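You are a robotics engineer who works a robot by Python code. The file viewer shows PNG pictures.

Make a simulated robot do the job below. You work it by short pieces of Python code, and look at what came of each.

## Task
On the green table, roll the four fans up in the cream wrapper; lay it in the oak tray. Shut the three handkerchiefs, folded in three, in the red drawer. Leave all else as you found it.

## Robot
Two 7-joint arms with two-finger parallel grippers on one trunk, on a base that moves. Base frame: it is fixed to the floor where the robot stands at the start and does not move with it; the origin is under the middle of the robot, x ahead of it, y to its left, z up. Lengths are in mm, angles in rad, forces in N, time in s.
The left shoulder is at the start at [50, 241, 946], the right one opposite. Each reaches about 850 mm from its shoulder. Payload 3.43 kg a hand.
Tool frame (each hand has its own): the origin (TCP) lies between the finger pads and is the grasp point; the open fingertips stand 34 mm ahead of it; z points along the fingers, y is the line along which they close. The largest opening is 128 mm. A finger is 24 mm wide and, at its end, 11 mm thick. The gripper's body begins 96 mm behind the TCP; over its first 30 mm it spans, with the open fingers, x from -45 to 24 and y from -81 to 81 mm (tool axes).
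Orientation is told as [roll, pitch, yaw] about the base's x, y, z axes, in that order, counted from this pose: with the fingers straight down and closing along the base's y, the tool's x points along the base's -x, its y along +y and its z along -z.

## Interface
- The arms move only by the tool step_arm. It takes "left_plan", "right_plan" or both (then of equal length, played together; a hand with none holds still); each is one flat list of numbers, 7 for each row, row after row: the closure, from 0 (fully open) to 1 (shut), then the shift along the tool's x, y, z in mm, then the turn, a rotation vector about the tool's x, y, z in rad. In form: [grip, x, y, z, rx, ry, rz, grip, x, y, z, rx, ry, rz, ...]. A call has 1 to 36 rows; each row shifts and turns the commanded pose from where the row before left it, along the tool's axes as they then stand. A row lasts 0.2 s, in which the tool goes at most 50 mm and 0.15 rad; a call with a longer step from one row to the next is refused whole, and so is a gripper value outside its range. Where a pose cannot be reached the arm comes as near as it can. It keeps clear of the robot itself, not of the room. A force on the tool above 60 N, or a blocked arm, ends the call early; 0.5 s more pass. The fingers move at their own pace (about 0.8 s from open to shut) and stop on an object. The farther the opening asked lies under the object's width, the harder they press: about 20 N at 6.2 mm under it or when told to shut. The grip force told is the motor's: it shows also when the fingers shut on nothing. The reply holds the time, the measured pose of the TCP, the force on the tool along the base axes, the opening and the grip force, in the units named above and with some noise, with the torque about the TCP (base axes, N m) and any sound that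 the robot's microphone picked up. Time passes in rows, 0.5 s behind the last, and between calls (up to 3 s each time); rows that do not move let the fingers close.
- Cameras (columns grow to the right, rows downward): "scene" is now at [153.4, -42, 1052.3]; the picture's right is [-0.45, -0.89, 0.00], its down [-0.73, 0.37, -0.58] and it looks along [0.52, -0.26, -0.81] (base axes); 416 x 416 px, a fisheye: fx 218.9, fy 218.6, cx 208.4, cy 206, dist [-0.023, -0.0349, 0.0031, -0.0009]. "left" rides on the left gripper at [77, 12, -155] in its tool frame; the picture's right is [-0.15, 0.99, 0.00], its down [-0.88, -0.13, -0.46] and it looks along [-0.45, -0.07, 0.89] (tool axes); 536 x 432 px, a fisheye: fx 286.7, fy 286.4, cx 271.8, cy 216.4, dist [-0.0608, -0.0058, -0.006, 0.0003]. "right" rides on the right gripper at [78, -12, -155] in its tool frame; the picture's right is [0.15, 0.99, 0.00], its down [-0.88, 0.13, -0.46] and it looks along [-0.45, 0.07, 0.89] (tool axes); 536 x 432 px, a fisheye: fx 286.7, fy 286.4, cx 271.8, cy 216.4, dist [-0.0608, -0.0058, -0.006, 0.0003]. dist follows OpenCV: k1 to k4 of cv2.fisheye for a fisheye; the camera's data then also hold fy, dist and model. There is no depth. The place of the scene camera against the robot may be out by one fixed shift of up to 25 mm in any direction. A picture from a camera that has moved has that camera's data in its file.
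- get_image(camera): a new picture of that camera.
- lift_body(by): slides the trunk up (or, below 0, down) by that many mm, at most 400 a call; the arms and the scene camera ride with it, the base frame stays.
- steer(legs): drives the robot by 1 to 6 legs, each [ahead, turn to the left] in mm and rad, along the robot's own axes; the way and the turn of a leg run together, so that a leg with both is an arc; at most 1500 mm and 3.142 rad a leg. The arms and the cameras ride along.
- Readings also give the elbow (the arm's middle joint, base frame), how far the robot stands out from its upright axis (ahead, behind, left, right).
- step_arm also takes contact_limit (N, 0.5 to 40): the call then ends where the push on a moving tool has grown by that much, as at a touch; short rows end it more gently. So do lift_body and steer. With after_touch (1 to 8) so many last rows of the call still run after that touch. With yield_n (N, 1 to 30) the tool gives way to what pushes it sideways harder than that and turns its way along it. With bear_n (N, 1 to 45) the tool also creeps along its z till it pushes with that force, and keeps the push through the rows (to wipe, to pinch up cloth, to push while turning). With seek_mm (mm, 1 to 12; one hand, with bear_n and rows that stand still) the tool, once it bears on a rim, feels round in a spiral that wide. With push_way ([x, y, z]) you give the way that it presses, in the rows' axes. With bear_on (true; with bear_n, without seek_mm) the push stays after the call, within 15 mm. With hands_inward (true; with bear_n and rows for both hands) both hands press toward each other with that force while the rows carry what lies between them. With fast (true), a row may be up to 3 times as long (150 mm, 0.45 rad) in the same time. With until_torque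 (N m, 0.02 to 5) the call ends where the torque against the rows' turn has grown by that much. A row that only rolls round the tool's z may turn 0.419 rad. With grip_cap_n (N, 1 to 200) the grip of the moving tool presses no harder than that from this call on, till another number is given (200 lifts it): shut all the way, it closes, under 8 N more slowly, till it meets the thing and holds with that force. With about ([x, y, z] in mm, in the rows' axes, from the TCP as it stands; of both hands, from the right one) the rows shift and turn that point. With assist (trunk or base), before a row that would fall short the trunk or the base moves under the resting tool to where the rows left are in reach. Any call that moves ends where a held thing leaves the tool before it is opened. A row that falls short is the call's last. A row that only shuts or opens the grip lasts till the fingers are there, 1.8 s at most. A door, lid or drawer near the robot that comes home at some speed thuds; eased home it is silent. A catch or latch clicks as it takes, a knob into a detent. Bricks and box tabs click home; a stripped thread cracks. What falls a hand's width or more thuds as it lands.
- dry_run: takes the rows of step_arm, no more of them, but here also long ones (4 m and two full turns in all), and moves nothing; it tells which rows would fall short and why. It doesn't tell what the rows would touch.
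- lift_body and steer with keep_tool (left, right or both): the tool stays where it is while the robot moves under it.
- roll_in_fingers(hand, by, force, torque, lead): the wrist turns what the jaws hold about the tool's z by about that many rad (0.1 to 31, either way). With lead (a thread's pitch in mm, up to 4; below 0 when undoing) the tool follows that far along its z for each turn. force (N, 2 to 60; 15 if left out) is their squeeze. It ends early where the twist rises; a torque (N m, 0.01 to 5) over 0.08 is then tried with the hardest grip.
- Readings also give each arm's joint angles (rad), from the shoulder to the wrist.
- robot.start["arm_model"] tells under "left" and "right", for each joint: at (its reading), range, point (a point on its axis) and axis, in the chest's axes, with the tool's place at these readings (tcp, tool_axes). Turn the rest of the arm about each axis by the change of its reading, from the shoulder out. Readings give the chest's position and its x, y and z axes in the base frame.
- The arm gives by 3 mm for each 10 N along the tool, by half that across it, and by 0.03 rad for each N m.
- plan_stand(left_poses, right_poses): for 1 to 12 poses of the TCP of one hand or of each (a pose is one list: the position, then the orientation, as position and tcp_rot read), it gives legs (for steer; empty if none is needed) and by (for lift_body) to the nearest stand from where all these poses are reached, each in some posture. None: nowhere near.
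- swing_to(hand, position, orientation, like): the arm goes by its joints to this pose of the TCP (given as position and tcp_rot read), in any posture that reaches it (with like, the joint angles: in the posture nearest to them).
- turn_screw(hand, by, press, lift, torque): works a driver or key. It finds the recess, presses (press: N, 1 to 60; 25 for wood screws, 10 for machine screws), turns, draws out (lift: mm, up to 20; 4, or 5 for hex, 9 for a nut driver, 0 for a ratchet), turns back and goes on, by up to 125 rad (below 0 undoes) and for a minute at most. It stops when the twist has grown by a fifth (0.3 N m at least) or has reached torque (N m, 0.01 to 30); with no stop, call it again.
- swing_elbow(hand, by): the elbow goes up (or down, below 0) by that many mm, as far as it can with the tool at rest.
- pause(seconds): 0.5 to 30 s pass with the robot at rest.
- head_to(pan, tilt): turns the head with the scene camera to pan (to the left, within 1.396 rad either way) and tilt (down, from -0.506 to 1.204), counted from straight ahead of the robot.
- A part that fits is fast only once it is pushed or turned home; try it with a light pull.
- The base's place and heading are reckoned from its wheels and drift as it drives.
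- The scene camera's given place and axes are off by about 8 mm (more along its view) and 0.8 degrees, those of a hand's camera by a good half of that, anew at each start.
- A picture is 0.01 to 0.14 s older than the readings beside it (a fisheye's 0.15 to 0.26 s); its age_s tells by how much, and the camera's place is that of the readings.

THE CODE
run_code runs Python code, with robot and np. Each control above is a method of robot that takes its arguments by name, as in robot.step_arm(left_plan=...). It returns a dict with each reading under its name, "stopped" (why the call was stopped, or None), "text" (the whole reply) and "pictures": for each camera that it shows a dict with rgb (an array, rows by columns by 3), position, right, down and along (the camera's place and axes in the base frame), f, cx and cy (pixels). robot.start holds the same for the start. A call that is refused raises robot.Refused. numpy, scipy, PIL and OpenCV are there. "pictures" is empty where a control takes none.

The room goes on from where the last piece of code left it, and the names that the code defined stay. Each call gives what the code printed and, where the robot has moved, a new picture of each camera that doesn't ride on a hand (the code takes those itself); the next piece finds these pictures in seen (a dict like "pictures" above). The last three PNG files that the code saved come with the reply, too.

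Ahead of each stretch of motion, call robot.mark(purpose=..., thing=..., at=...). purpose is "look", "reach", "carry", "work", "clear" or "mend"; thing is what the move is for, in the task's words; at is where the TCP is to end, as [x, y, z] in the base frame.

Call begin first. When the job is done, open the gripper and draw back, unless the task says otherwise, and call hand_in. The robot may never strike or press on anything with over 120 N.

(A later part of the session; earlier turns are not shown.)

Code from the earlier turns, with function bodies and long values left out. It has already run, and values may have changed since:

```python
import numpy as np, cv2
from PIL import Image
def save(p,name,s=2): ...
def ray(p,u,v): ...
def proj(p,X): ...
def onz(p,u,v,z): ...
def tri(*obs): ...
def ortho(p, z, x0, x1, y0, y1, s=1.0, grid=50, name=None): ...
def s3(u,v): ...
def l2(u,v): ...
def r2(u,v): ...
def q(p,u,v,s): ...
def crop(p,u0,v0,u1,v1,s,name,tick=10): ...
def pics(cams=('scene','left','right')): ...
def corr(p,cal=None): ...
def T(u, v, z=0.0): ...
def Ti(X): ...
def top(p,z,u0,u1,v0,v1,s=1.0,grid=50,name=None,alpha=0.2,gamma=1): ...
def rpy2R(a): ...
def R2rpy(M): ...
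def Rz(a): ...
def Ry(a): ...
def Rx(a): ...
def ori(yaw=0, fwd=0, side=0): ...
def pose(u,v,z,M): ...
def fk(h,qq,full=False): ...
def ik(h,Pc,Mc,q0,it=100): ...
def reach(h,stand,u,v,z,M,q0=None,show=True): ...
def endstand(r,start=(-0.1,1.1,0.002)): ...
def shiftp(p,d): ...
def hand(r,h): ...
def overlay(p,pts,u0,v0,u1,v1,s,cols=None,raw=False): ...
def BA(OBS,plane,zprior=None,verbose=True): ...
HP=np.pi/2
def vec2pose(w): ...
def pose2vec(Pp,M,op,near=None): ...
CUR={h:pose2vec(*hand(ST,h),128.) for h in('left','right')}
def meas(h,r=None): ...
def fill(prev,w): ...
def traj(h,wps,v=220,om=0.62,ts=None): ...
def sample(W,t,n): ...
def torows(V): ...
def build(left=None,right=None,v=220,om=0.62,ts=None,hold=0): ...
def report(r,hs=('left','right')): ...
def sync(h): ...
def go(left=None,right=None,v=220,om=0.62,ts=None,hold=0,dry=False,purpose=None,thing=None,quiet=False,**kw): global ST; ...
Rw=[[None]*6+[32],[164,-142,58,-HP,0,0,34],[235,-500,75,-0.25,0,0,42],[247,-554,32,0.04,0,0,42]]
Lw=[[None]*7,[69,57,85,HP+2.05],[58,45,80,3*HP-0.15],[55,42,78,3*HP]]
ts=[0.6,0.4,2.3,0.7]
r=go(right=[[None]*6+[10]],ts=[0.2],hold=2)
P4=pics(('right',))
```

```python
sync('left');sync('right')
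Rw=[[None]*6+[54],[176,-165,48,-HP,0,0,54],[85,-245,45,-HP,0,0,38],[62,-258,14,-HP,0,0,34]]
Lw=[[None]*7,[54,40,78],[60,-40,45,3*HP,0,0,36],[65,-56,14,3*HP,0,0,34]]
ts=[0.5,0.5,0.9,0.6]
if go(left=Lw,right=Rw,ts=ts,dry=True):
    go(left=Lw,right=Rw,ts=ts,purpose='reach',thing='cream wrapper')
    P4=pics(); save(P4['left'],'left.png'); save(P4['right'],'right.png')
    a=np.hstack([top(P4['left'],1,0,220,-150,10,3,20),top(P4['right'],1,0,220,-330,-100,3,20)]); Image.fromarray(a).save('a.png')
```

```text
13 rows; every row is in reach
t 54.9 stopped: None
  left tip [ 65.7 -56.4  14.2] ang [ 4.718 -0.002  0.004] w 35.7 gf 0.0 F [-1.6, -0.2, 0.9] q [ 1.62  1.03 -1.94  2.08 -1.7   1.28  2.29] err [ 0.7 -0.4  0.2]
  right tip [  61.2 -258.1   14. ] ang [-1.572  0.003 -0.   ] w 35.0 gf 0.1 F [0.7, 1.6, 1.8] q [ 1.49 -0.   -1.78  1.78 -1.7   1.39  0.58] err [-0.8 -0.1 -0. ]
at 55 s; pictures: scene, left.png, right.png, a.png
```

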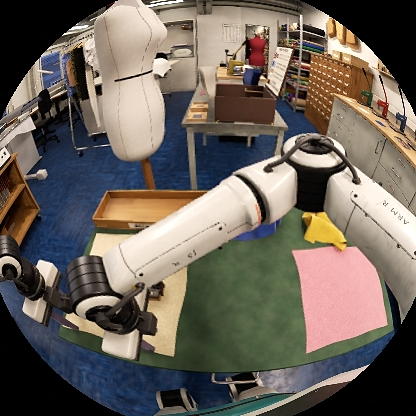

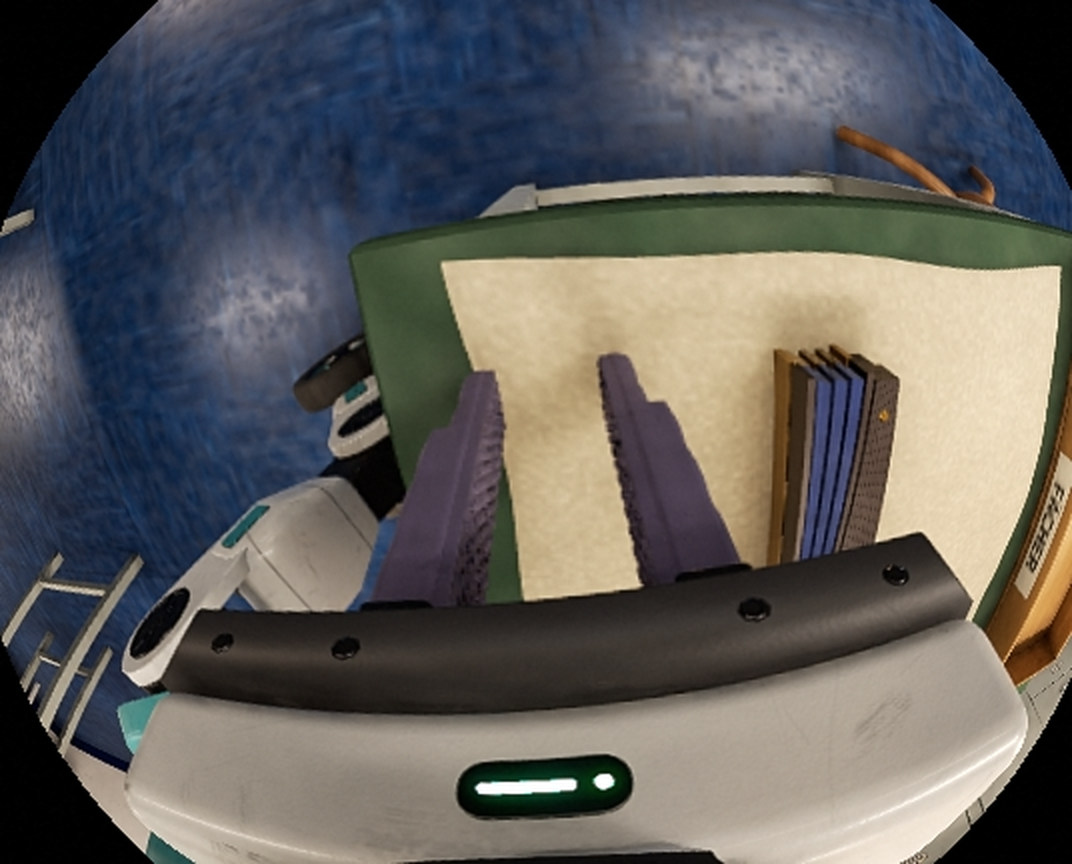

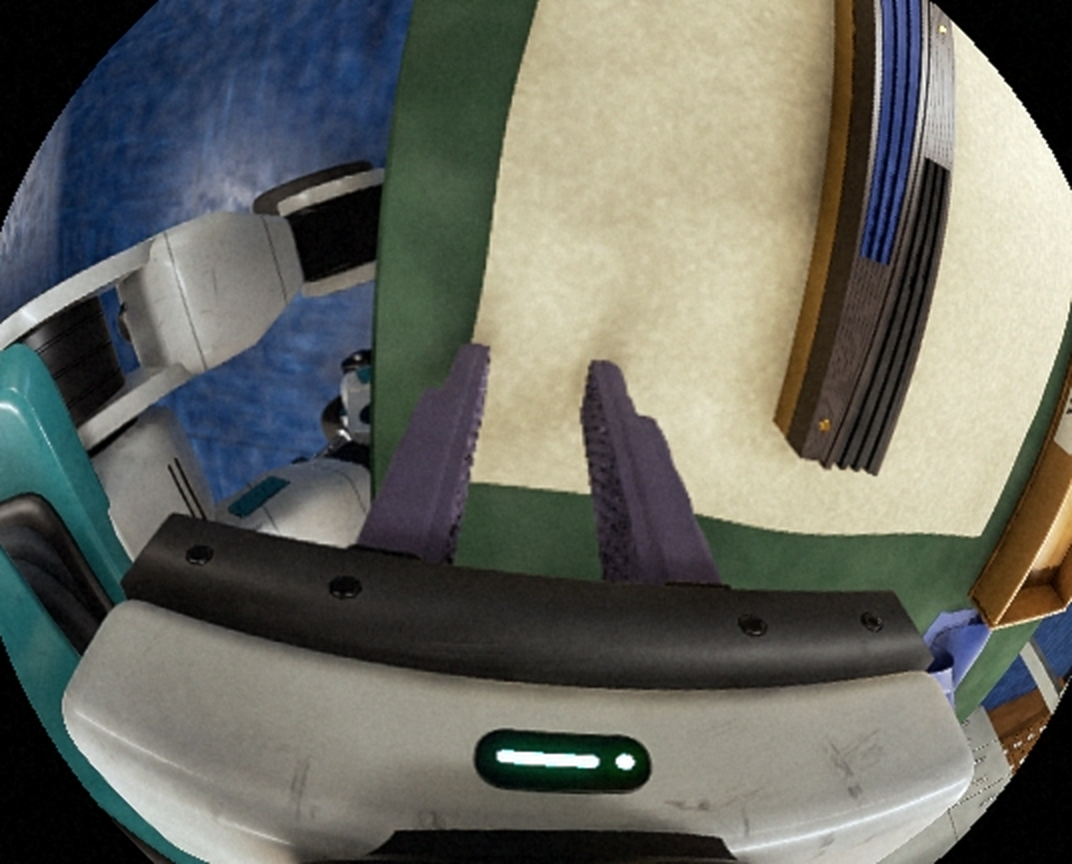

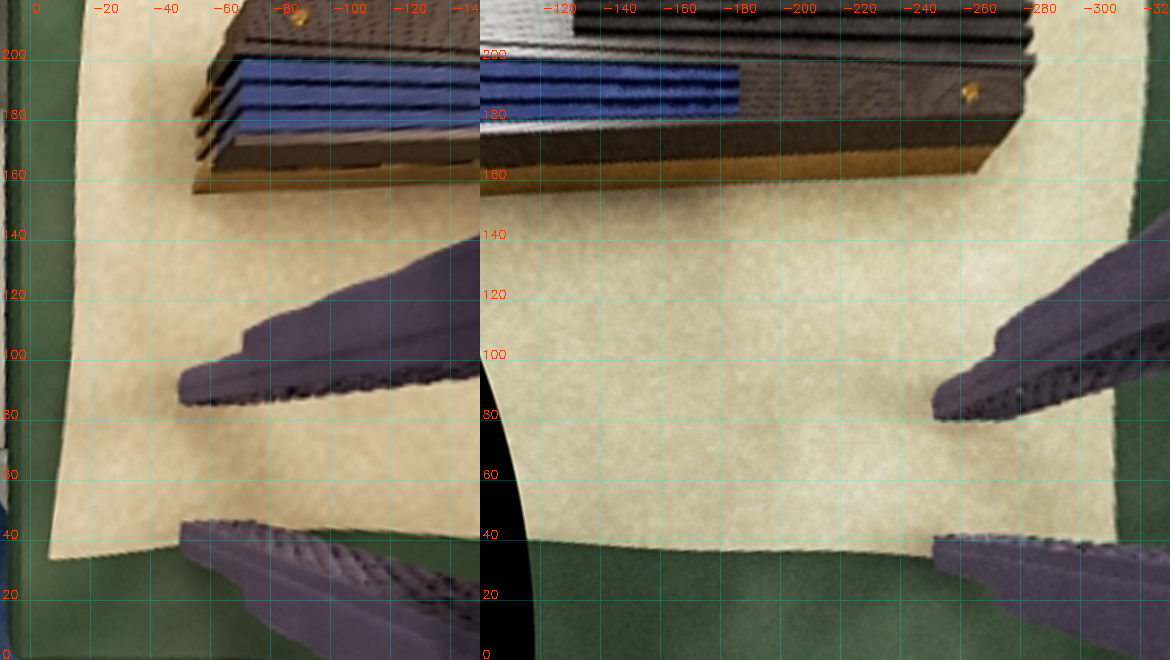

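```python
robot.mark(purpose='reach',thing='cream wrapper',at=[float(x) for x in T(62,-258,35)])
go(left=[[65,-56,4]],right=[[62,-258,4]],ts=[0.4])
r=go(left=[[None]*7],right=[[None]*7],ts=[1.0],bear_n=6)
print(r['text'])
```

```text
t 55.7 stopped: None
  left tip [ 66.  -56.4   4.4] ang [ 4.717 -0.     0.004] w 35.7 gf 0.3 F [-2.0, -0.3, 3.8] q [ 1.6   1.02 -1.94  2.07 -1.73  1.26  2.3 ] err [ 1.  -0.4  0.4]
  right tip [  62.3 -257.8    4.8] ang [-1.573  0.003 -0.   ] w 35.0 gf 0.0 F [0.7, 0.0, 1.2] q [ 1.48 -0.   -1.8   1.77 -1.71  1.37  0.58] err [0.3 0.2 0.8]
t 57.3 stopped: None
  left tip [ 65.6 -56.5   4.1] ang [ 4.715 -0.004  0.002] w 33.7 gf 0.0 F [-0.2, 0.3, 6.5] q [ 1.6   1.02 -1.94  2.06 -1.72  1.26  2.29] err [ 0.6 -0.5  0.1]
  right tip [  61.6 -257.7    4.4] ang [-1.572 -0.003  0.002] w 33.7 gf 0.0 F [-0.1, -0.1, 5.4] q [ 1.48 -0.   -1.79  1.77 -1.71  1.37  0.57] err [-0.4  0.3  0.4]
time: 57.3
left_position: [540.0, 209.5, 815.2]
left_tcp_rot: [-0.004, 0.002, -1.705]
left_ft_force: [-0.2, 0.3, 6.5]
left_mean force: [-1.46, -0.56, 5.54]
left_torque: [0.12, 0.3, 0.17]
left_gripper_width: 33.7
left_finger_force: 0.0
left_joint angles: [1.6, 1.023, -1.943, 2.061, -1.724, 1.264, 2.29]
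left_elbow: [339.0, 411.0, 1146.0]
right_position: [508.4, 10.8, 815.5]
right_tcp_rot: [-0.003, 0.002, -1.709]
right_ft_force: [-0.1, -0.1, 5.4]
right_mean force: [-0.01, -0.34, 5.31]
right_torque: [0.04, -0.01, 0.04]
right_gripper_width: 33.7
right_finger_force: 0.0
right_joint angles: [1.475, -0.002, -1.794, 1.768, -1.709, 1.368, 0.567]
right_elbow: [614.0, -264.0, 1113.0]
left joints allow a turn about the tool's z of: [5.236, -0.698]
right joints allow a turn about the tool's z of: [2.443, -3.491]
trunk travel left (down, up): [-318.0, 83.0]
robot x, y, heading: [219.2, -122.2, 0.203]
stands out: [450.0, 280.0, 560.0, 290.0]
chest position: [217.9, -121.9, 1147.7]
chest axes: [[0.9787, 0.2051, 0.0006], [-0.2051, 0.9787, 0.0002], [-0.0005, -0.0004, 1.0]]
head pan, tilt: [-0.302, 0.752]
at 57 s; pictures: scene
```

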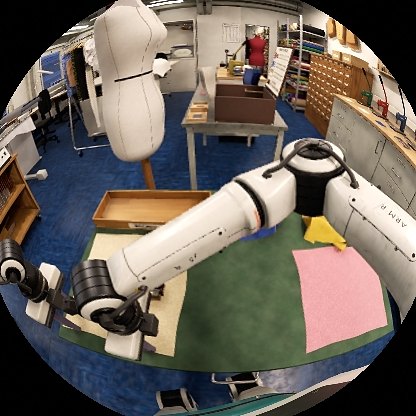

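```python
robot.mark(purpose='work',thing='cream wrapper',at=[float(x) for x in T(73,-258,38)])
r=go(left=[[77,-56.5,None,None,None,None,0]],right=[[73,-257.7,None,None,None,None,0]],ts=[1.0],hold=3,bear_n=6)
P4=pics(); save(P4['left'],'left.png'); save(P4['right'],'right.png')
```

```text
t 59.1 stopped: None
  left tip [ 75.4 -56.9   4.2] ang [ 4.713 -0.004 -0.002] w 0.0 gf 10.2 F [-5.1, -2.2, 6.8] q [ 1.6   1.   -1.93  2.02 -1.71  1.26  2.27] err [-1.6 -0.4  0.1]
  right tip [  70.6 -256.9    4.5] ang [-1.57  -0.004 -0.   ] w 2.4 gf 19.7 F [-2.6, 1.8, 6.2] q [ 1.48  0.01 -1.79  1.75 -1.7   1.37  0.53] err [-2.4  0.8  0.1]
at 59 s; pictures: scene, left.png, right.png
```

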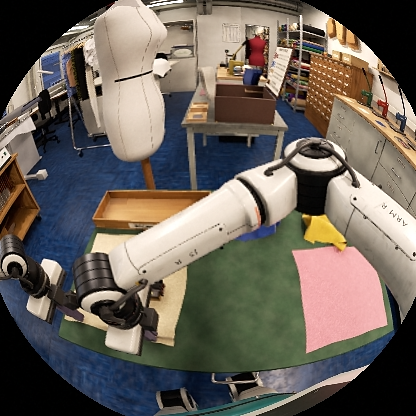

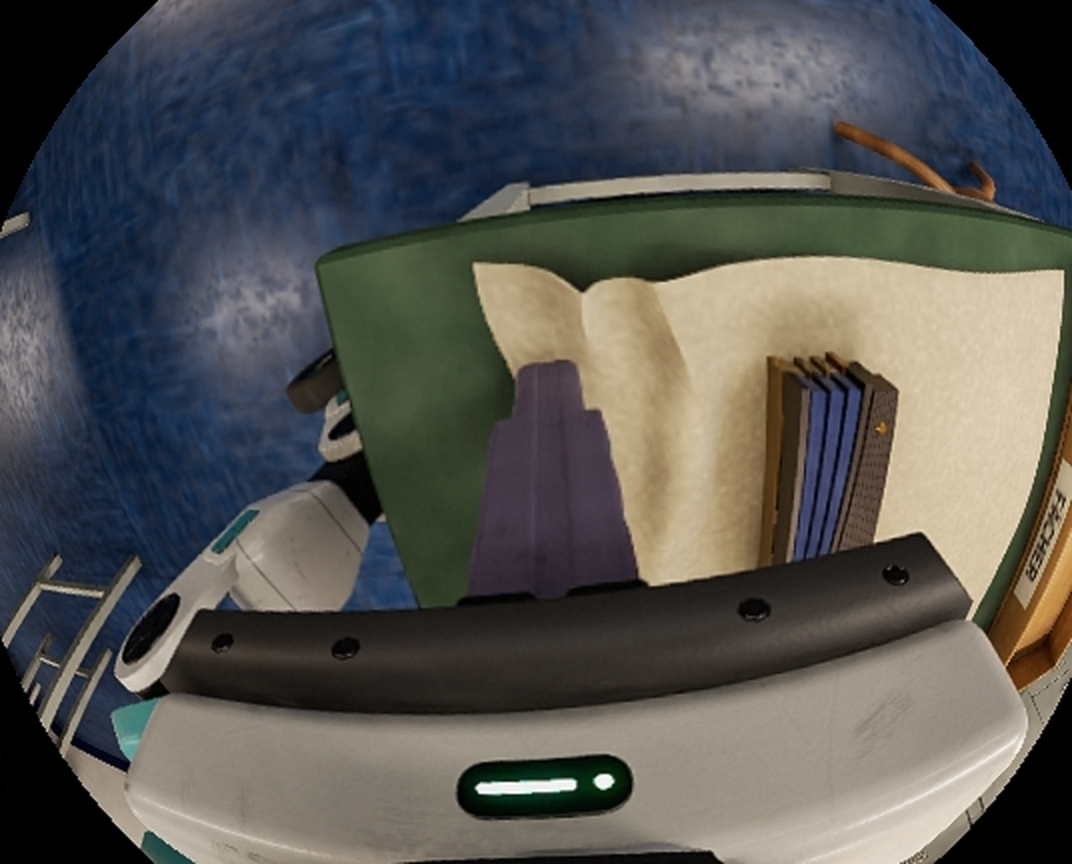

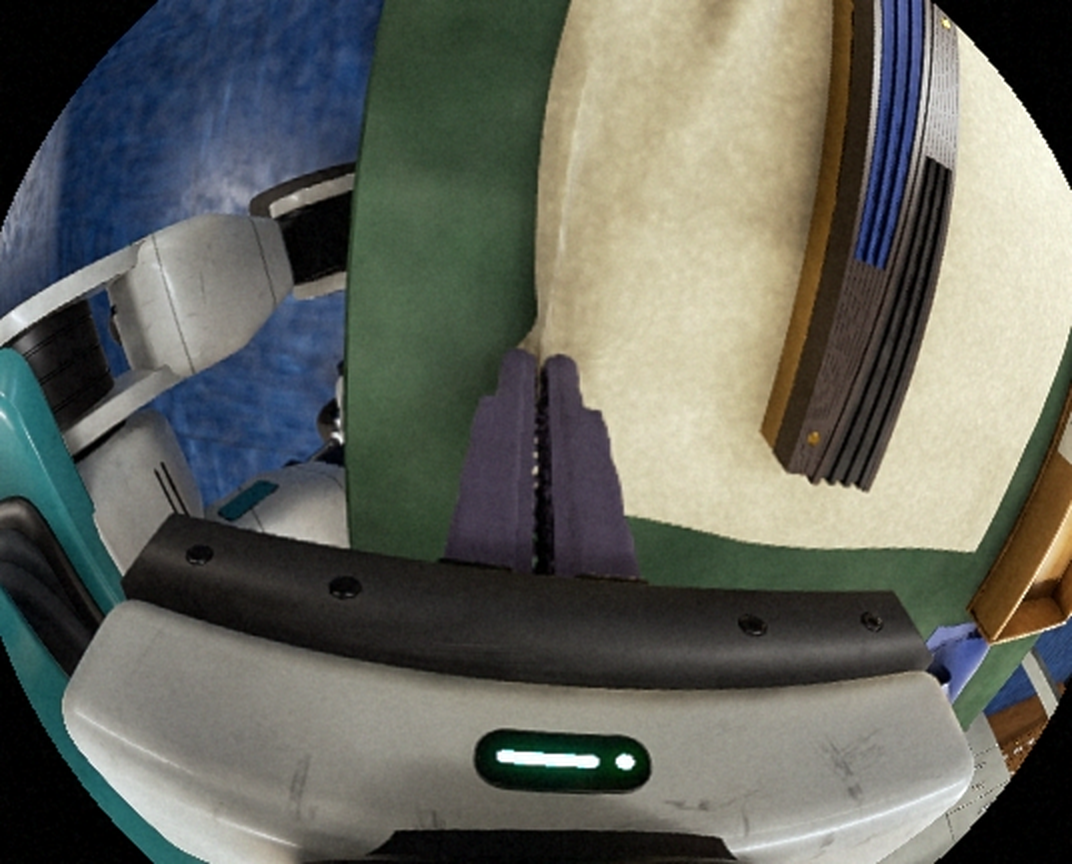

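```python
CUR['left'][4:6]=[-0.004,-0.002]
go(left=[[76,-57,16,3*HP,0,0,4],[80,-57,20,3*HP,0,0,42]],ts=[0.4,0.5],purpose='mend',thing='cream wrapper')
P4=pics(); save(P4['left'],'left.png'); top(P4['left'],4,0,220,-150,10,4,20,'a.png');
```

```text
t 60.4 stopped: None
  left tip [ 81.3 -56.6  18.8] ang [ 4.715  0.005 -0.002] w 41.5 gf 0.0 F [-0.1, -0.8, 2.7] q [ 1.62  1.   -1.91  2.03 -1.68  1.29  2.27] err [ 1.3  0.4 -1.2]
at 60 s; pictures: scene, left.png, a.png
```

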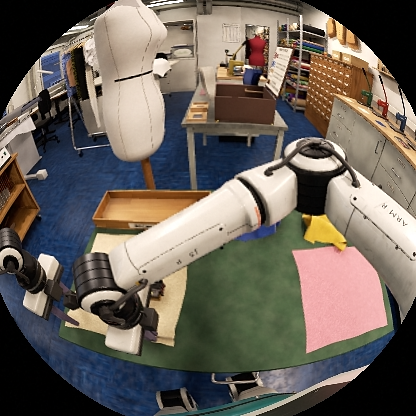

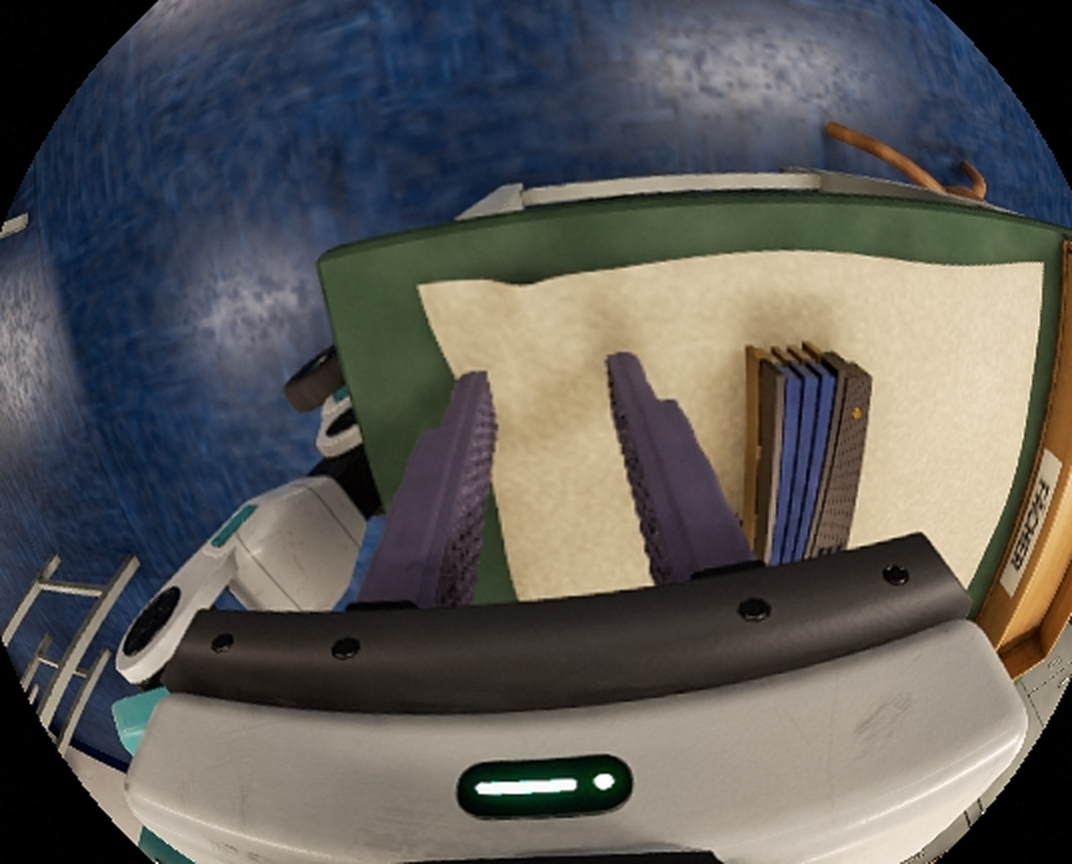

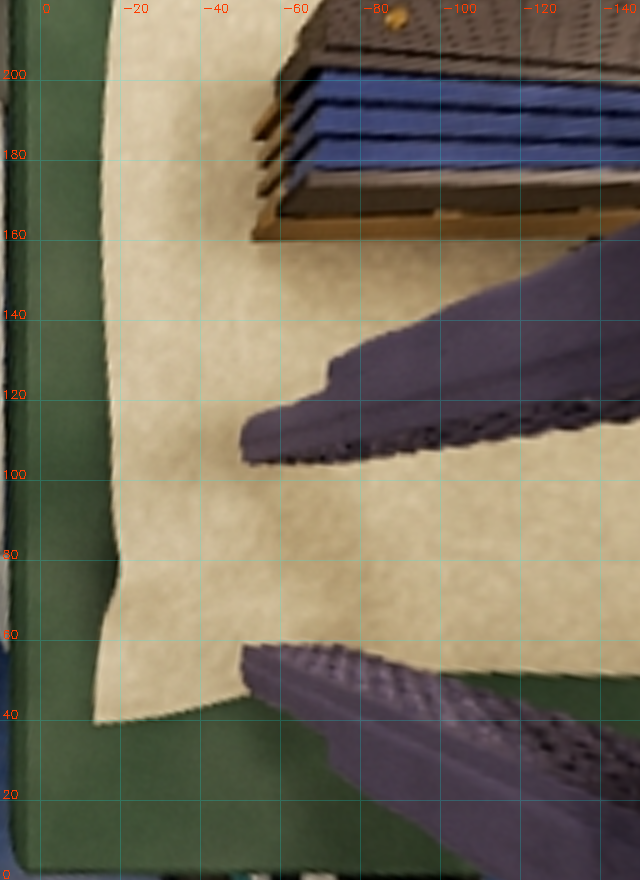

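```python
robot.mark(purpose='mend',thing='cream wrapper',at=[float(x) for x in T(77,-57,37)])
go(left=[[76,-57,3.5,3*HP,-0.003,0,42]],ts=[0.4],quiet=True)
r=go(left=[[None]*7,[None]*6+[0]],ts=[0.6,0.8],hold=3,bear_n=7)
P4=pics(); save(P4['left'],'left.png')
```

```text
t 65.0 stopped: None
  left tip [ 78.7 -57.1   4.2] ang [4.71  0.005 0.003] w 2.4 gf 19.2 F [0.6, 0.4, 6.3] q [ 1.58  1.   -1.92  2.02 -1.72  1.27  2.28] err [ 2.7 -0.1  0.7]
at 65 s; pictures: scene, left.png
```

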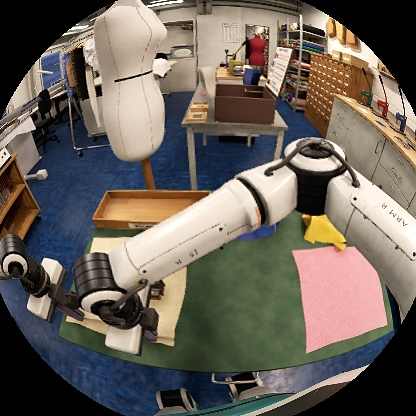

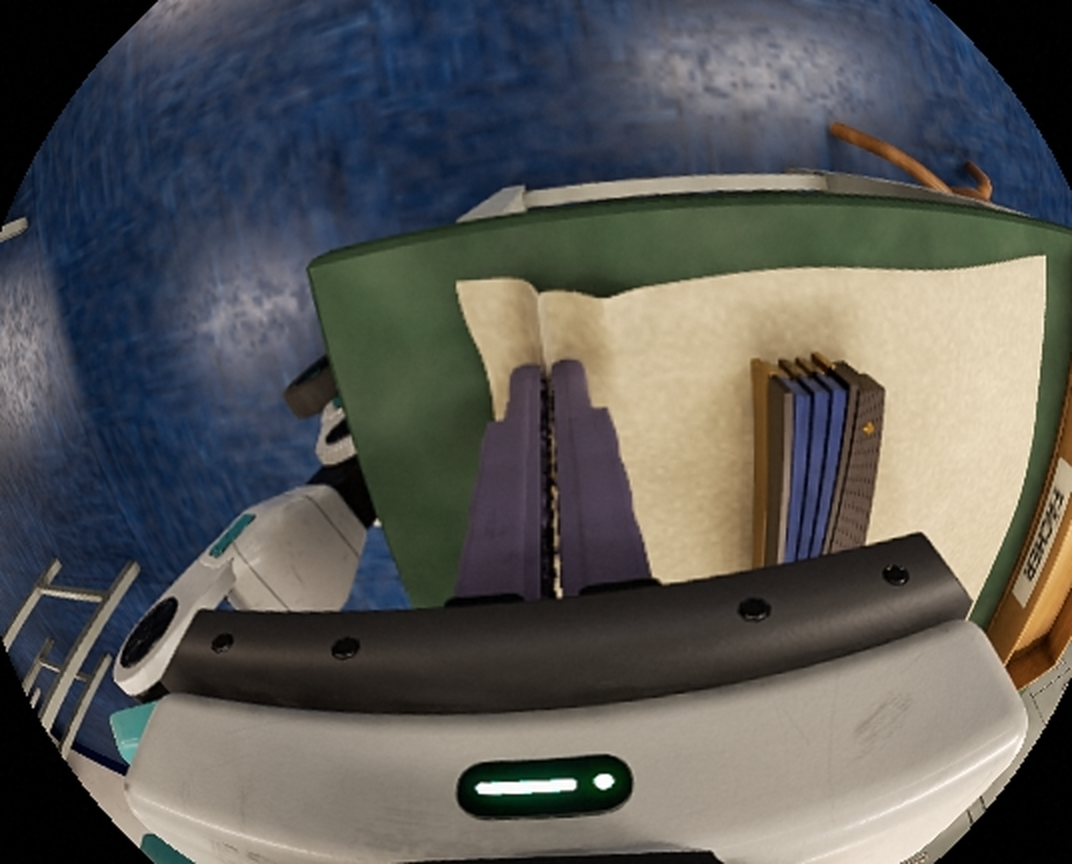

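```python
a=np.hstack([top(P4['left'],4,20,260,-130,10,3,20),top(P4['left'],34,20,260,-130,10,3,20),top(P4['right'],4,20,260,-330,-120,3,20)]); Image.fromarray(a).save('a.png')
print(CUR)
```

```text
{'left': array([ 78.65089748, -57.0649741 ,   4.1766051 ,   4.71039531,   0.00500595,   0.00299006,   0.        ]), 'right': array([  70.59491852, -256.90455543,    4.47629911,   -1.56977502,   -0.004     ,   -0.00000409,    0.        ])}
at 65 s; pictures: a.png
```

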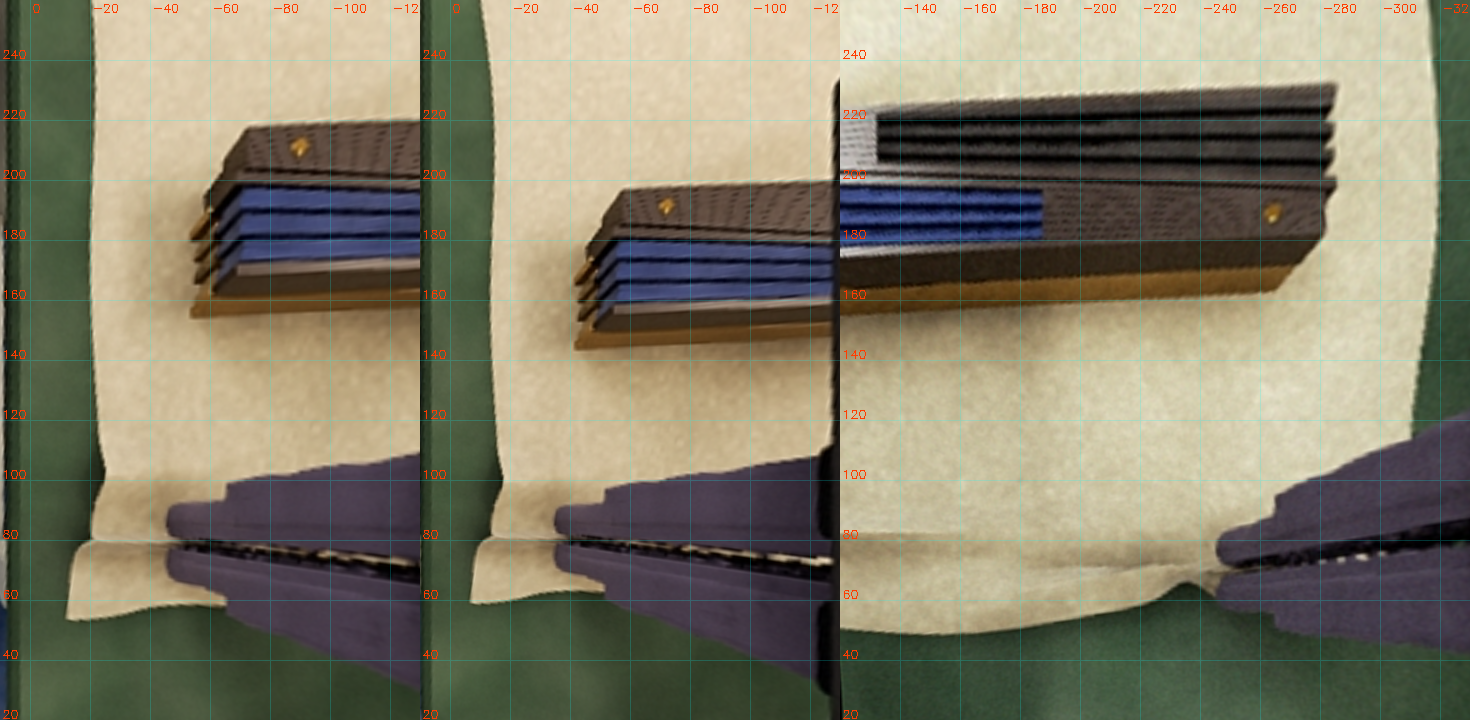

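```python
def arc1(u0,R,vv):
    w=[]
    for th,fw in ((25,0),(58,-0.03),(90,-0.1)):
        t=np.radians(th); w.append([u0-R*np.cos(t),vv,4+R*np.sin(t),None,fw,0])
    r2=R-30
    for th,fw in ((45,-0.24),(80 if R<80 else 88,-0.36)):
        t=np.radians(th); w.append([u0+(r2+2)*np.sin(t),vv,34+(r2+2)*np.cos(t),None,fw,0])
    return w
Lw=arc1(155,72,-57); Rw=arc1(163,86,-257)
print(np.array(Lw,float).round(1),np.array(Rw,float).round(1))
ts=[0.5,0.5,0.5,0.5,0.6]
if go(left=Lw,right=Rw,ts=ts,dry=True):
    go(left=Lw,right=Rw,ts=ts,purpose='work',thing='cream wrapper')
    P4=pics(); save(P4['left'],'left.png'); save(P4['right'],'right.png'); crop(P4['scene'],40,200,220,380,5,'a.png')
```

```text
[[ 89.7 -57.   34.4   nan   0.    0. ]
 [116.8 -57.   65.1   nan  -0.    0. ]
 [155.  -57.   76.    nan  -0.1   0. ]
 [186.1 -57.   65.1   nan  -0.2   0. ]
 [198.3 -57.   41.6   nan  -0.4   0. ]] [[  85.1 -257.    40.3    nan    0.     0. ]
 [ 117.4 -257.    76.9    nan   -0.     0. ]
 [ 163.  -257.    90.     nan   -0.1    0. ]
 [ 204.  -257.    75.     nan   -0.2    0. ]
 [ 221.  -257.    36.     nan   -0.4    0. ]]
13 rows; every row is in reach
t 68.1 stopped: None
  left tip [197.5 -57.6  40.4] ang [ 4.713 -0.356 -0.006] w 2.4 gf 18.8 F [-1.1, -2.2, 1.4] q [ 1.55  0.37 -1.82  1.   -1.35  1.69  1.84] err [-0.8 -0.6 -1.2]
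  right tip [ 221.9 -257.1   35.3] ang [-1.57  -0.354 -0.   ] w 2.4 gf 20.3 F [0.5, 1.2, 3.1] q [ 1.42  0.07 -1.6   0.99 -1.34  1.57 -0.32] err [ 0.9 -0.1 -0.7]
at 69 s; pictures: scene, left.png, right.png, a.png
```

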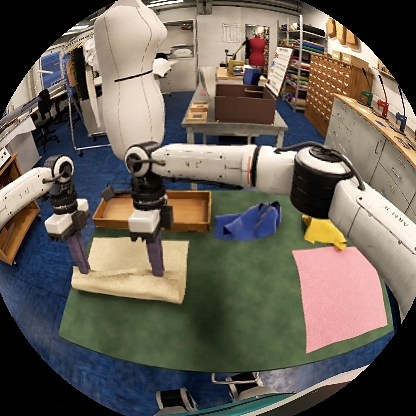

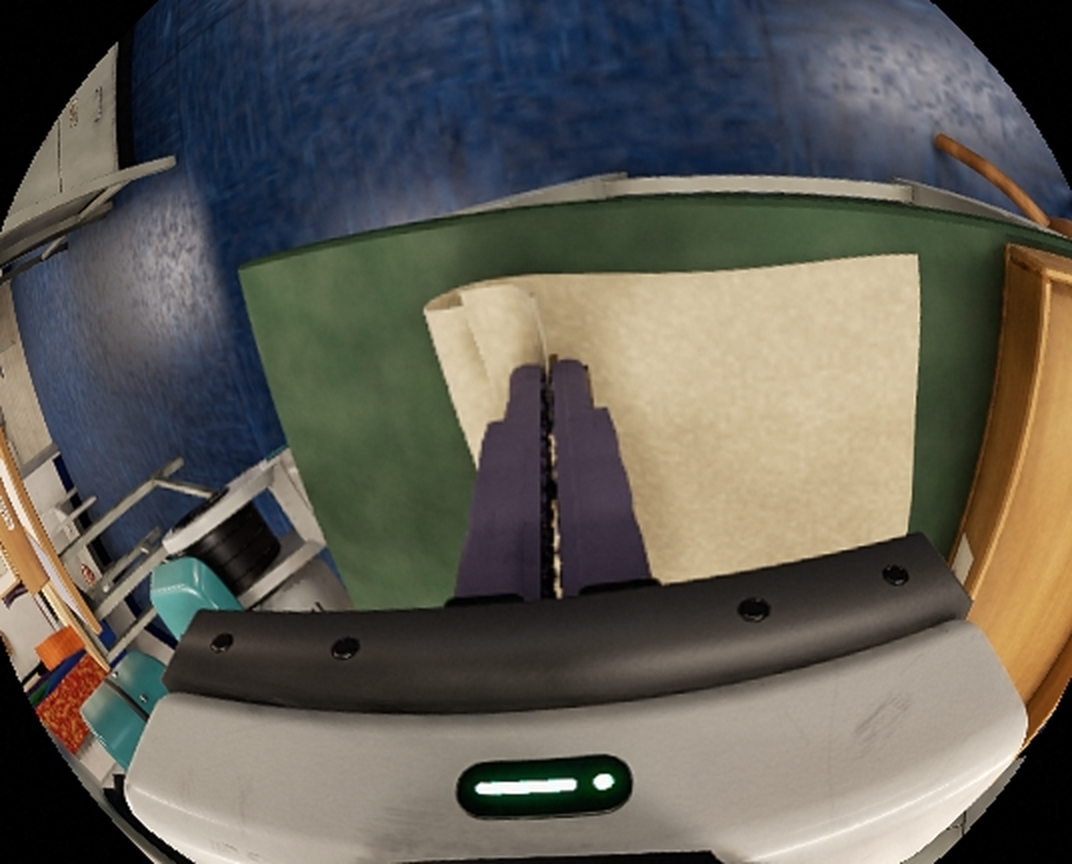

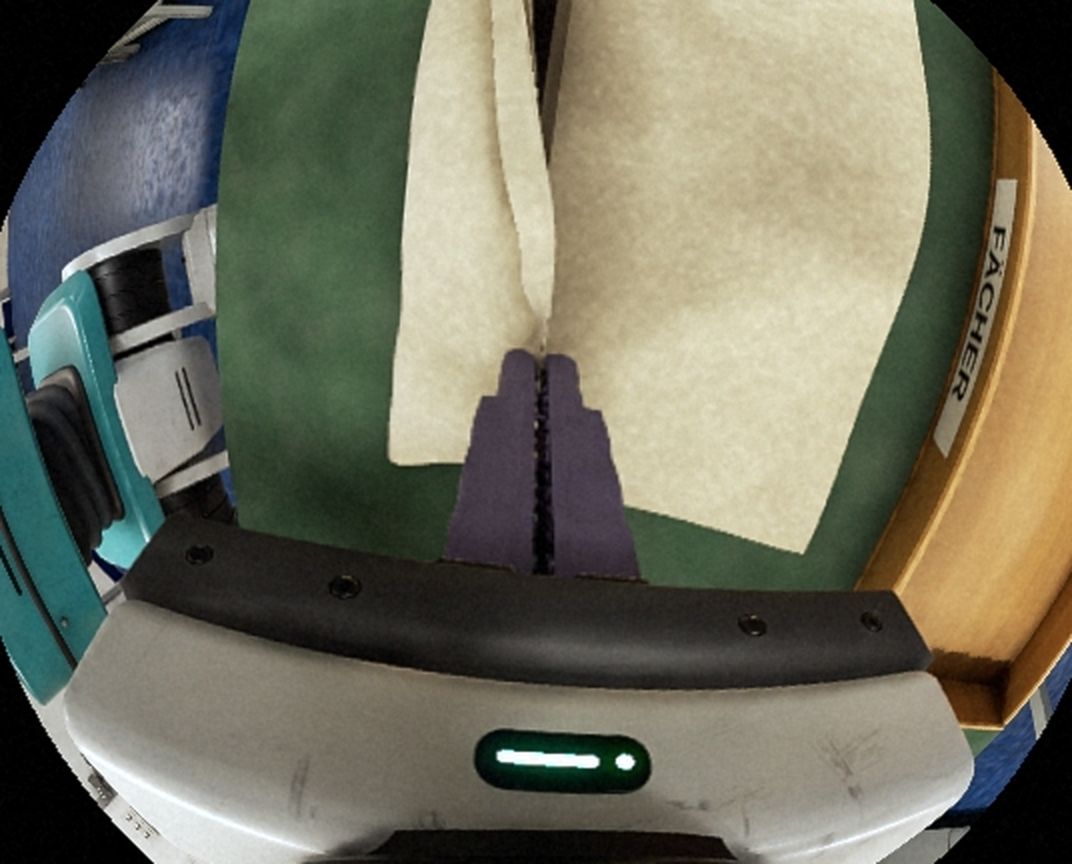

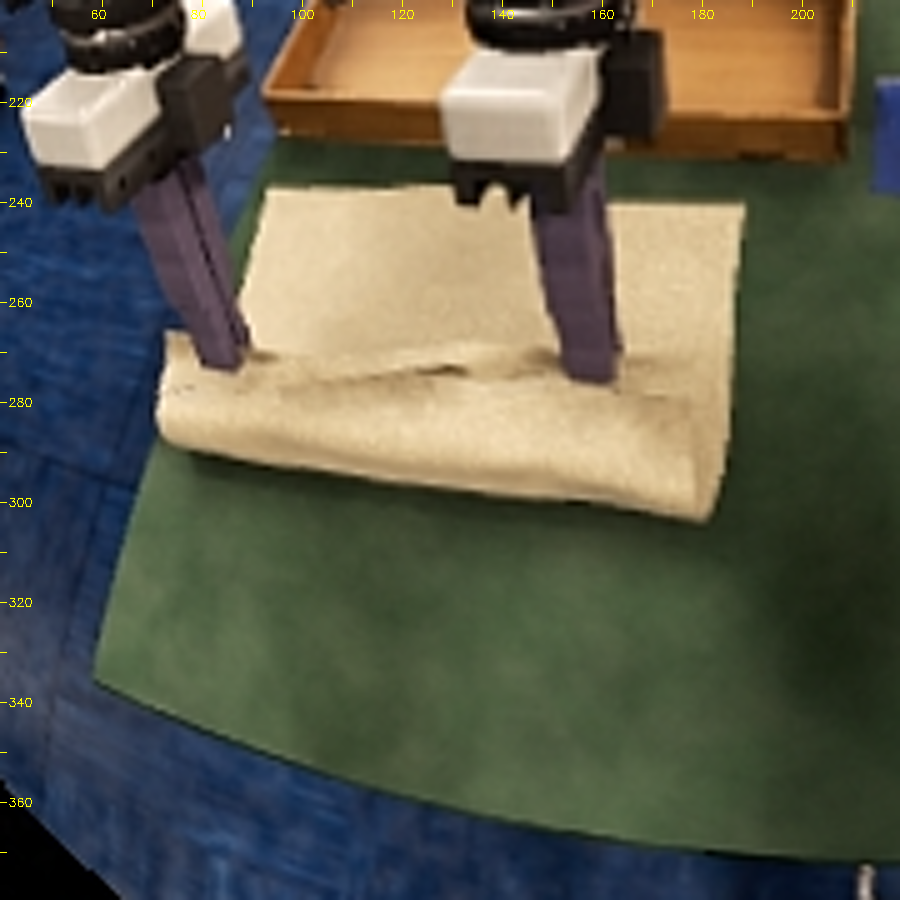

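```python
Lw=[[200,None,42,None,None,None,16],[218,-58,48,None,-0.3,0,24],[290,-62,50,None,0.0,0,40]]
Rw=[[222,None,37,None,None,None,16],[240,-258,44,None,-0.3,0,24],[292,-264,50,None,0.0,0,40]]
ts=[0.6,0.4,0.8]
if go(left=Lw,right=Rw,ts=ts,dry=True):
    go(left=Lw,right=Rw,ts=ts,purpose='reach',thing='cream wrapper')
    P4=pics(); save(P4['left'],'left.png'); save(P4['right'],'right.png'); crop(P4['scene'],40,200,220,380,5,'a.png')
```

```text
9 rows; every row is in reach
t 74.0 stopped: None
  left tip [289.3 -61.5  48.2] ang [ 4.715  0.    -0.002] w 40.5 gf 0.1 F [-1.3, 0.5, 2.5] q [ 1.58  0.39 -1.8   1.05 -1.45  1.38  1.88] err [-0.7  0.5 -1.8]
  right tip [ 294.  -265.2   49.2] ang [-1.577  0.003 -0.002] w 40.5 gf 0.0 F [-0.5, 2.1, -0.1] q [ 1.53  0.13 -1.69  1.17 -1.57  1.44 -0.18] err [ 2.  -1.2 -0.8]
at 74 s; pictures: scene, left.png, right.png, a.png
```

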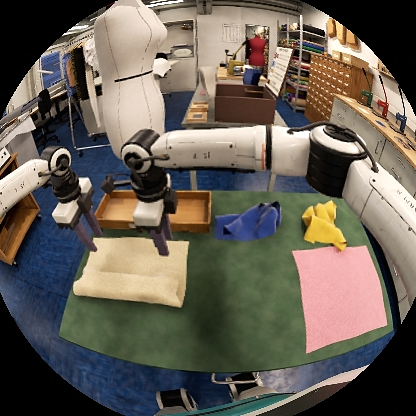

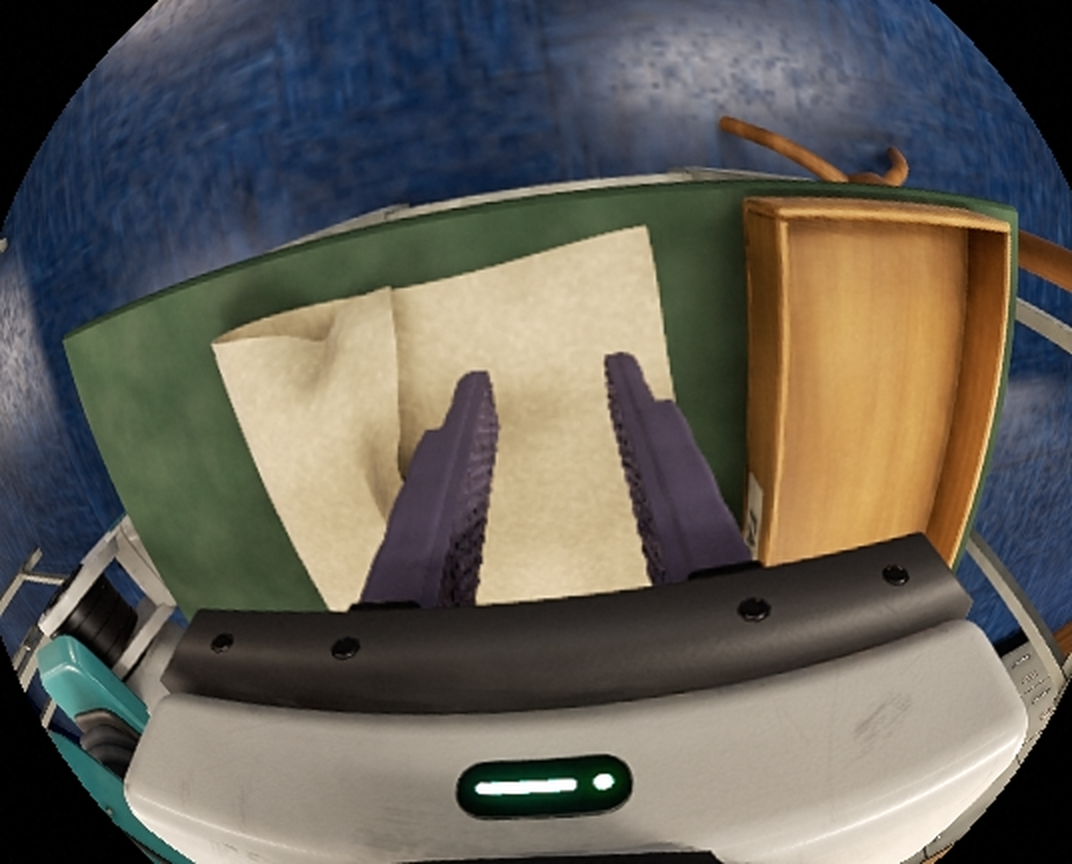

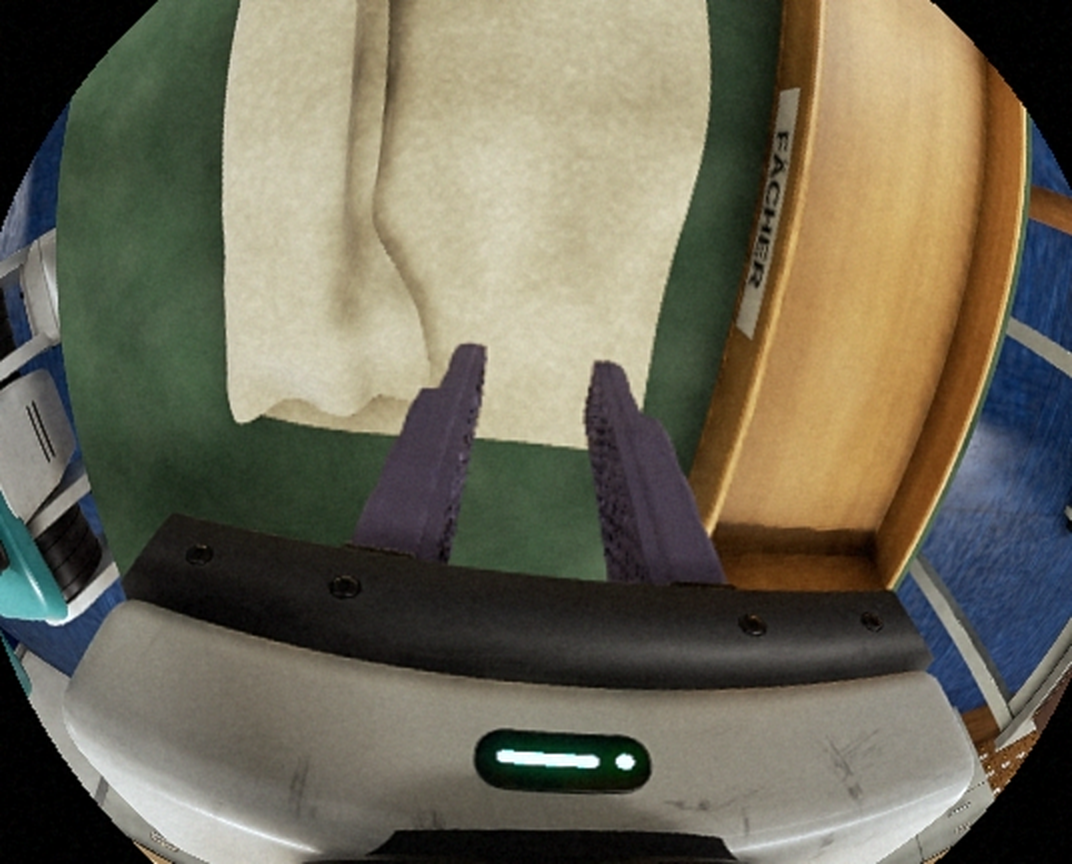

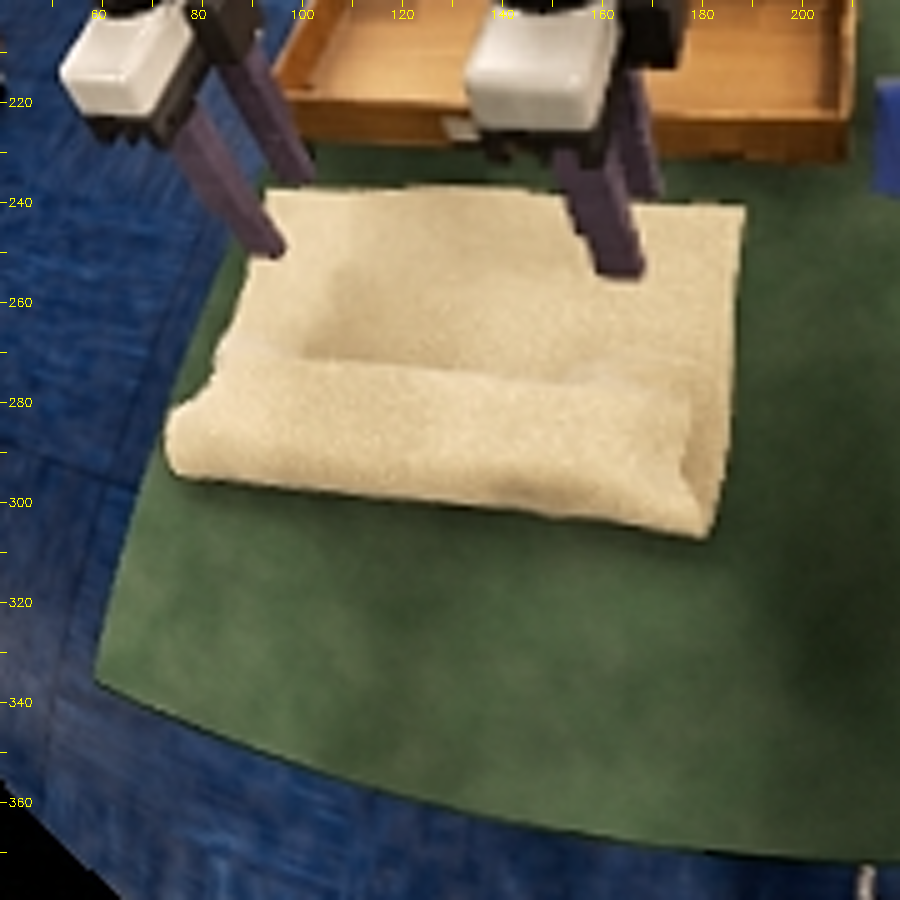

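```python
top(P4['left'],4,100,420,-200,20,3,20,'a.png');top(P4['right'],4,100,420,-350,-80,3,20,'b.png');top(P4['scene'],20,100,420,-350,20,3,20,'c.png');
```

```text
at 74 s; pictures: a.png, b.png, c.png
```

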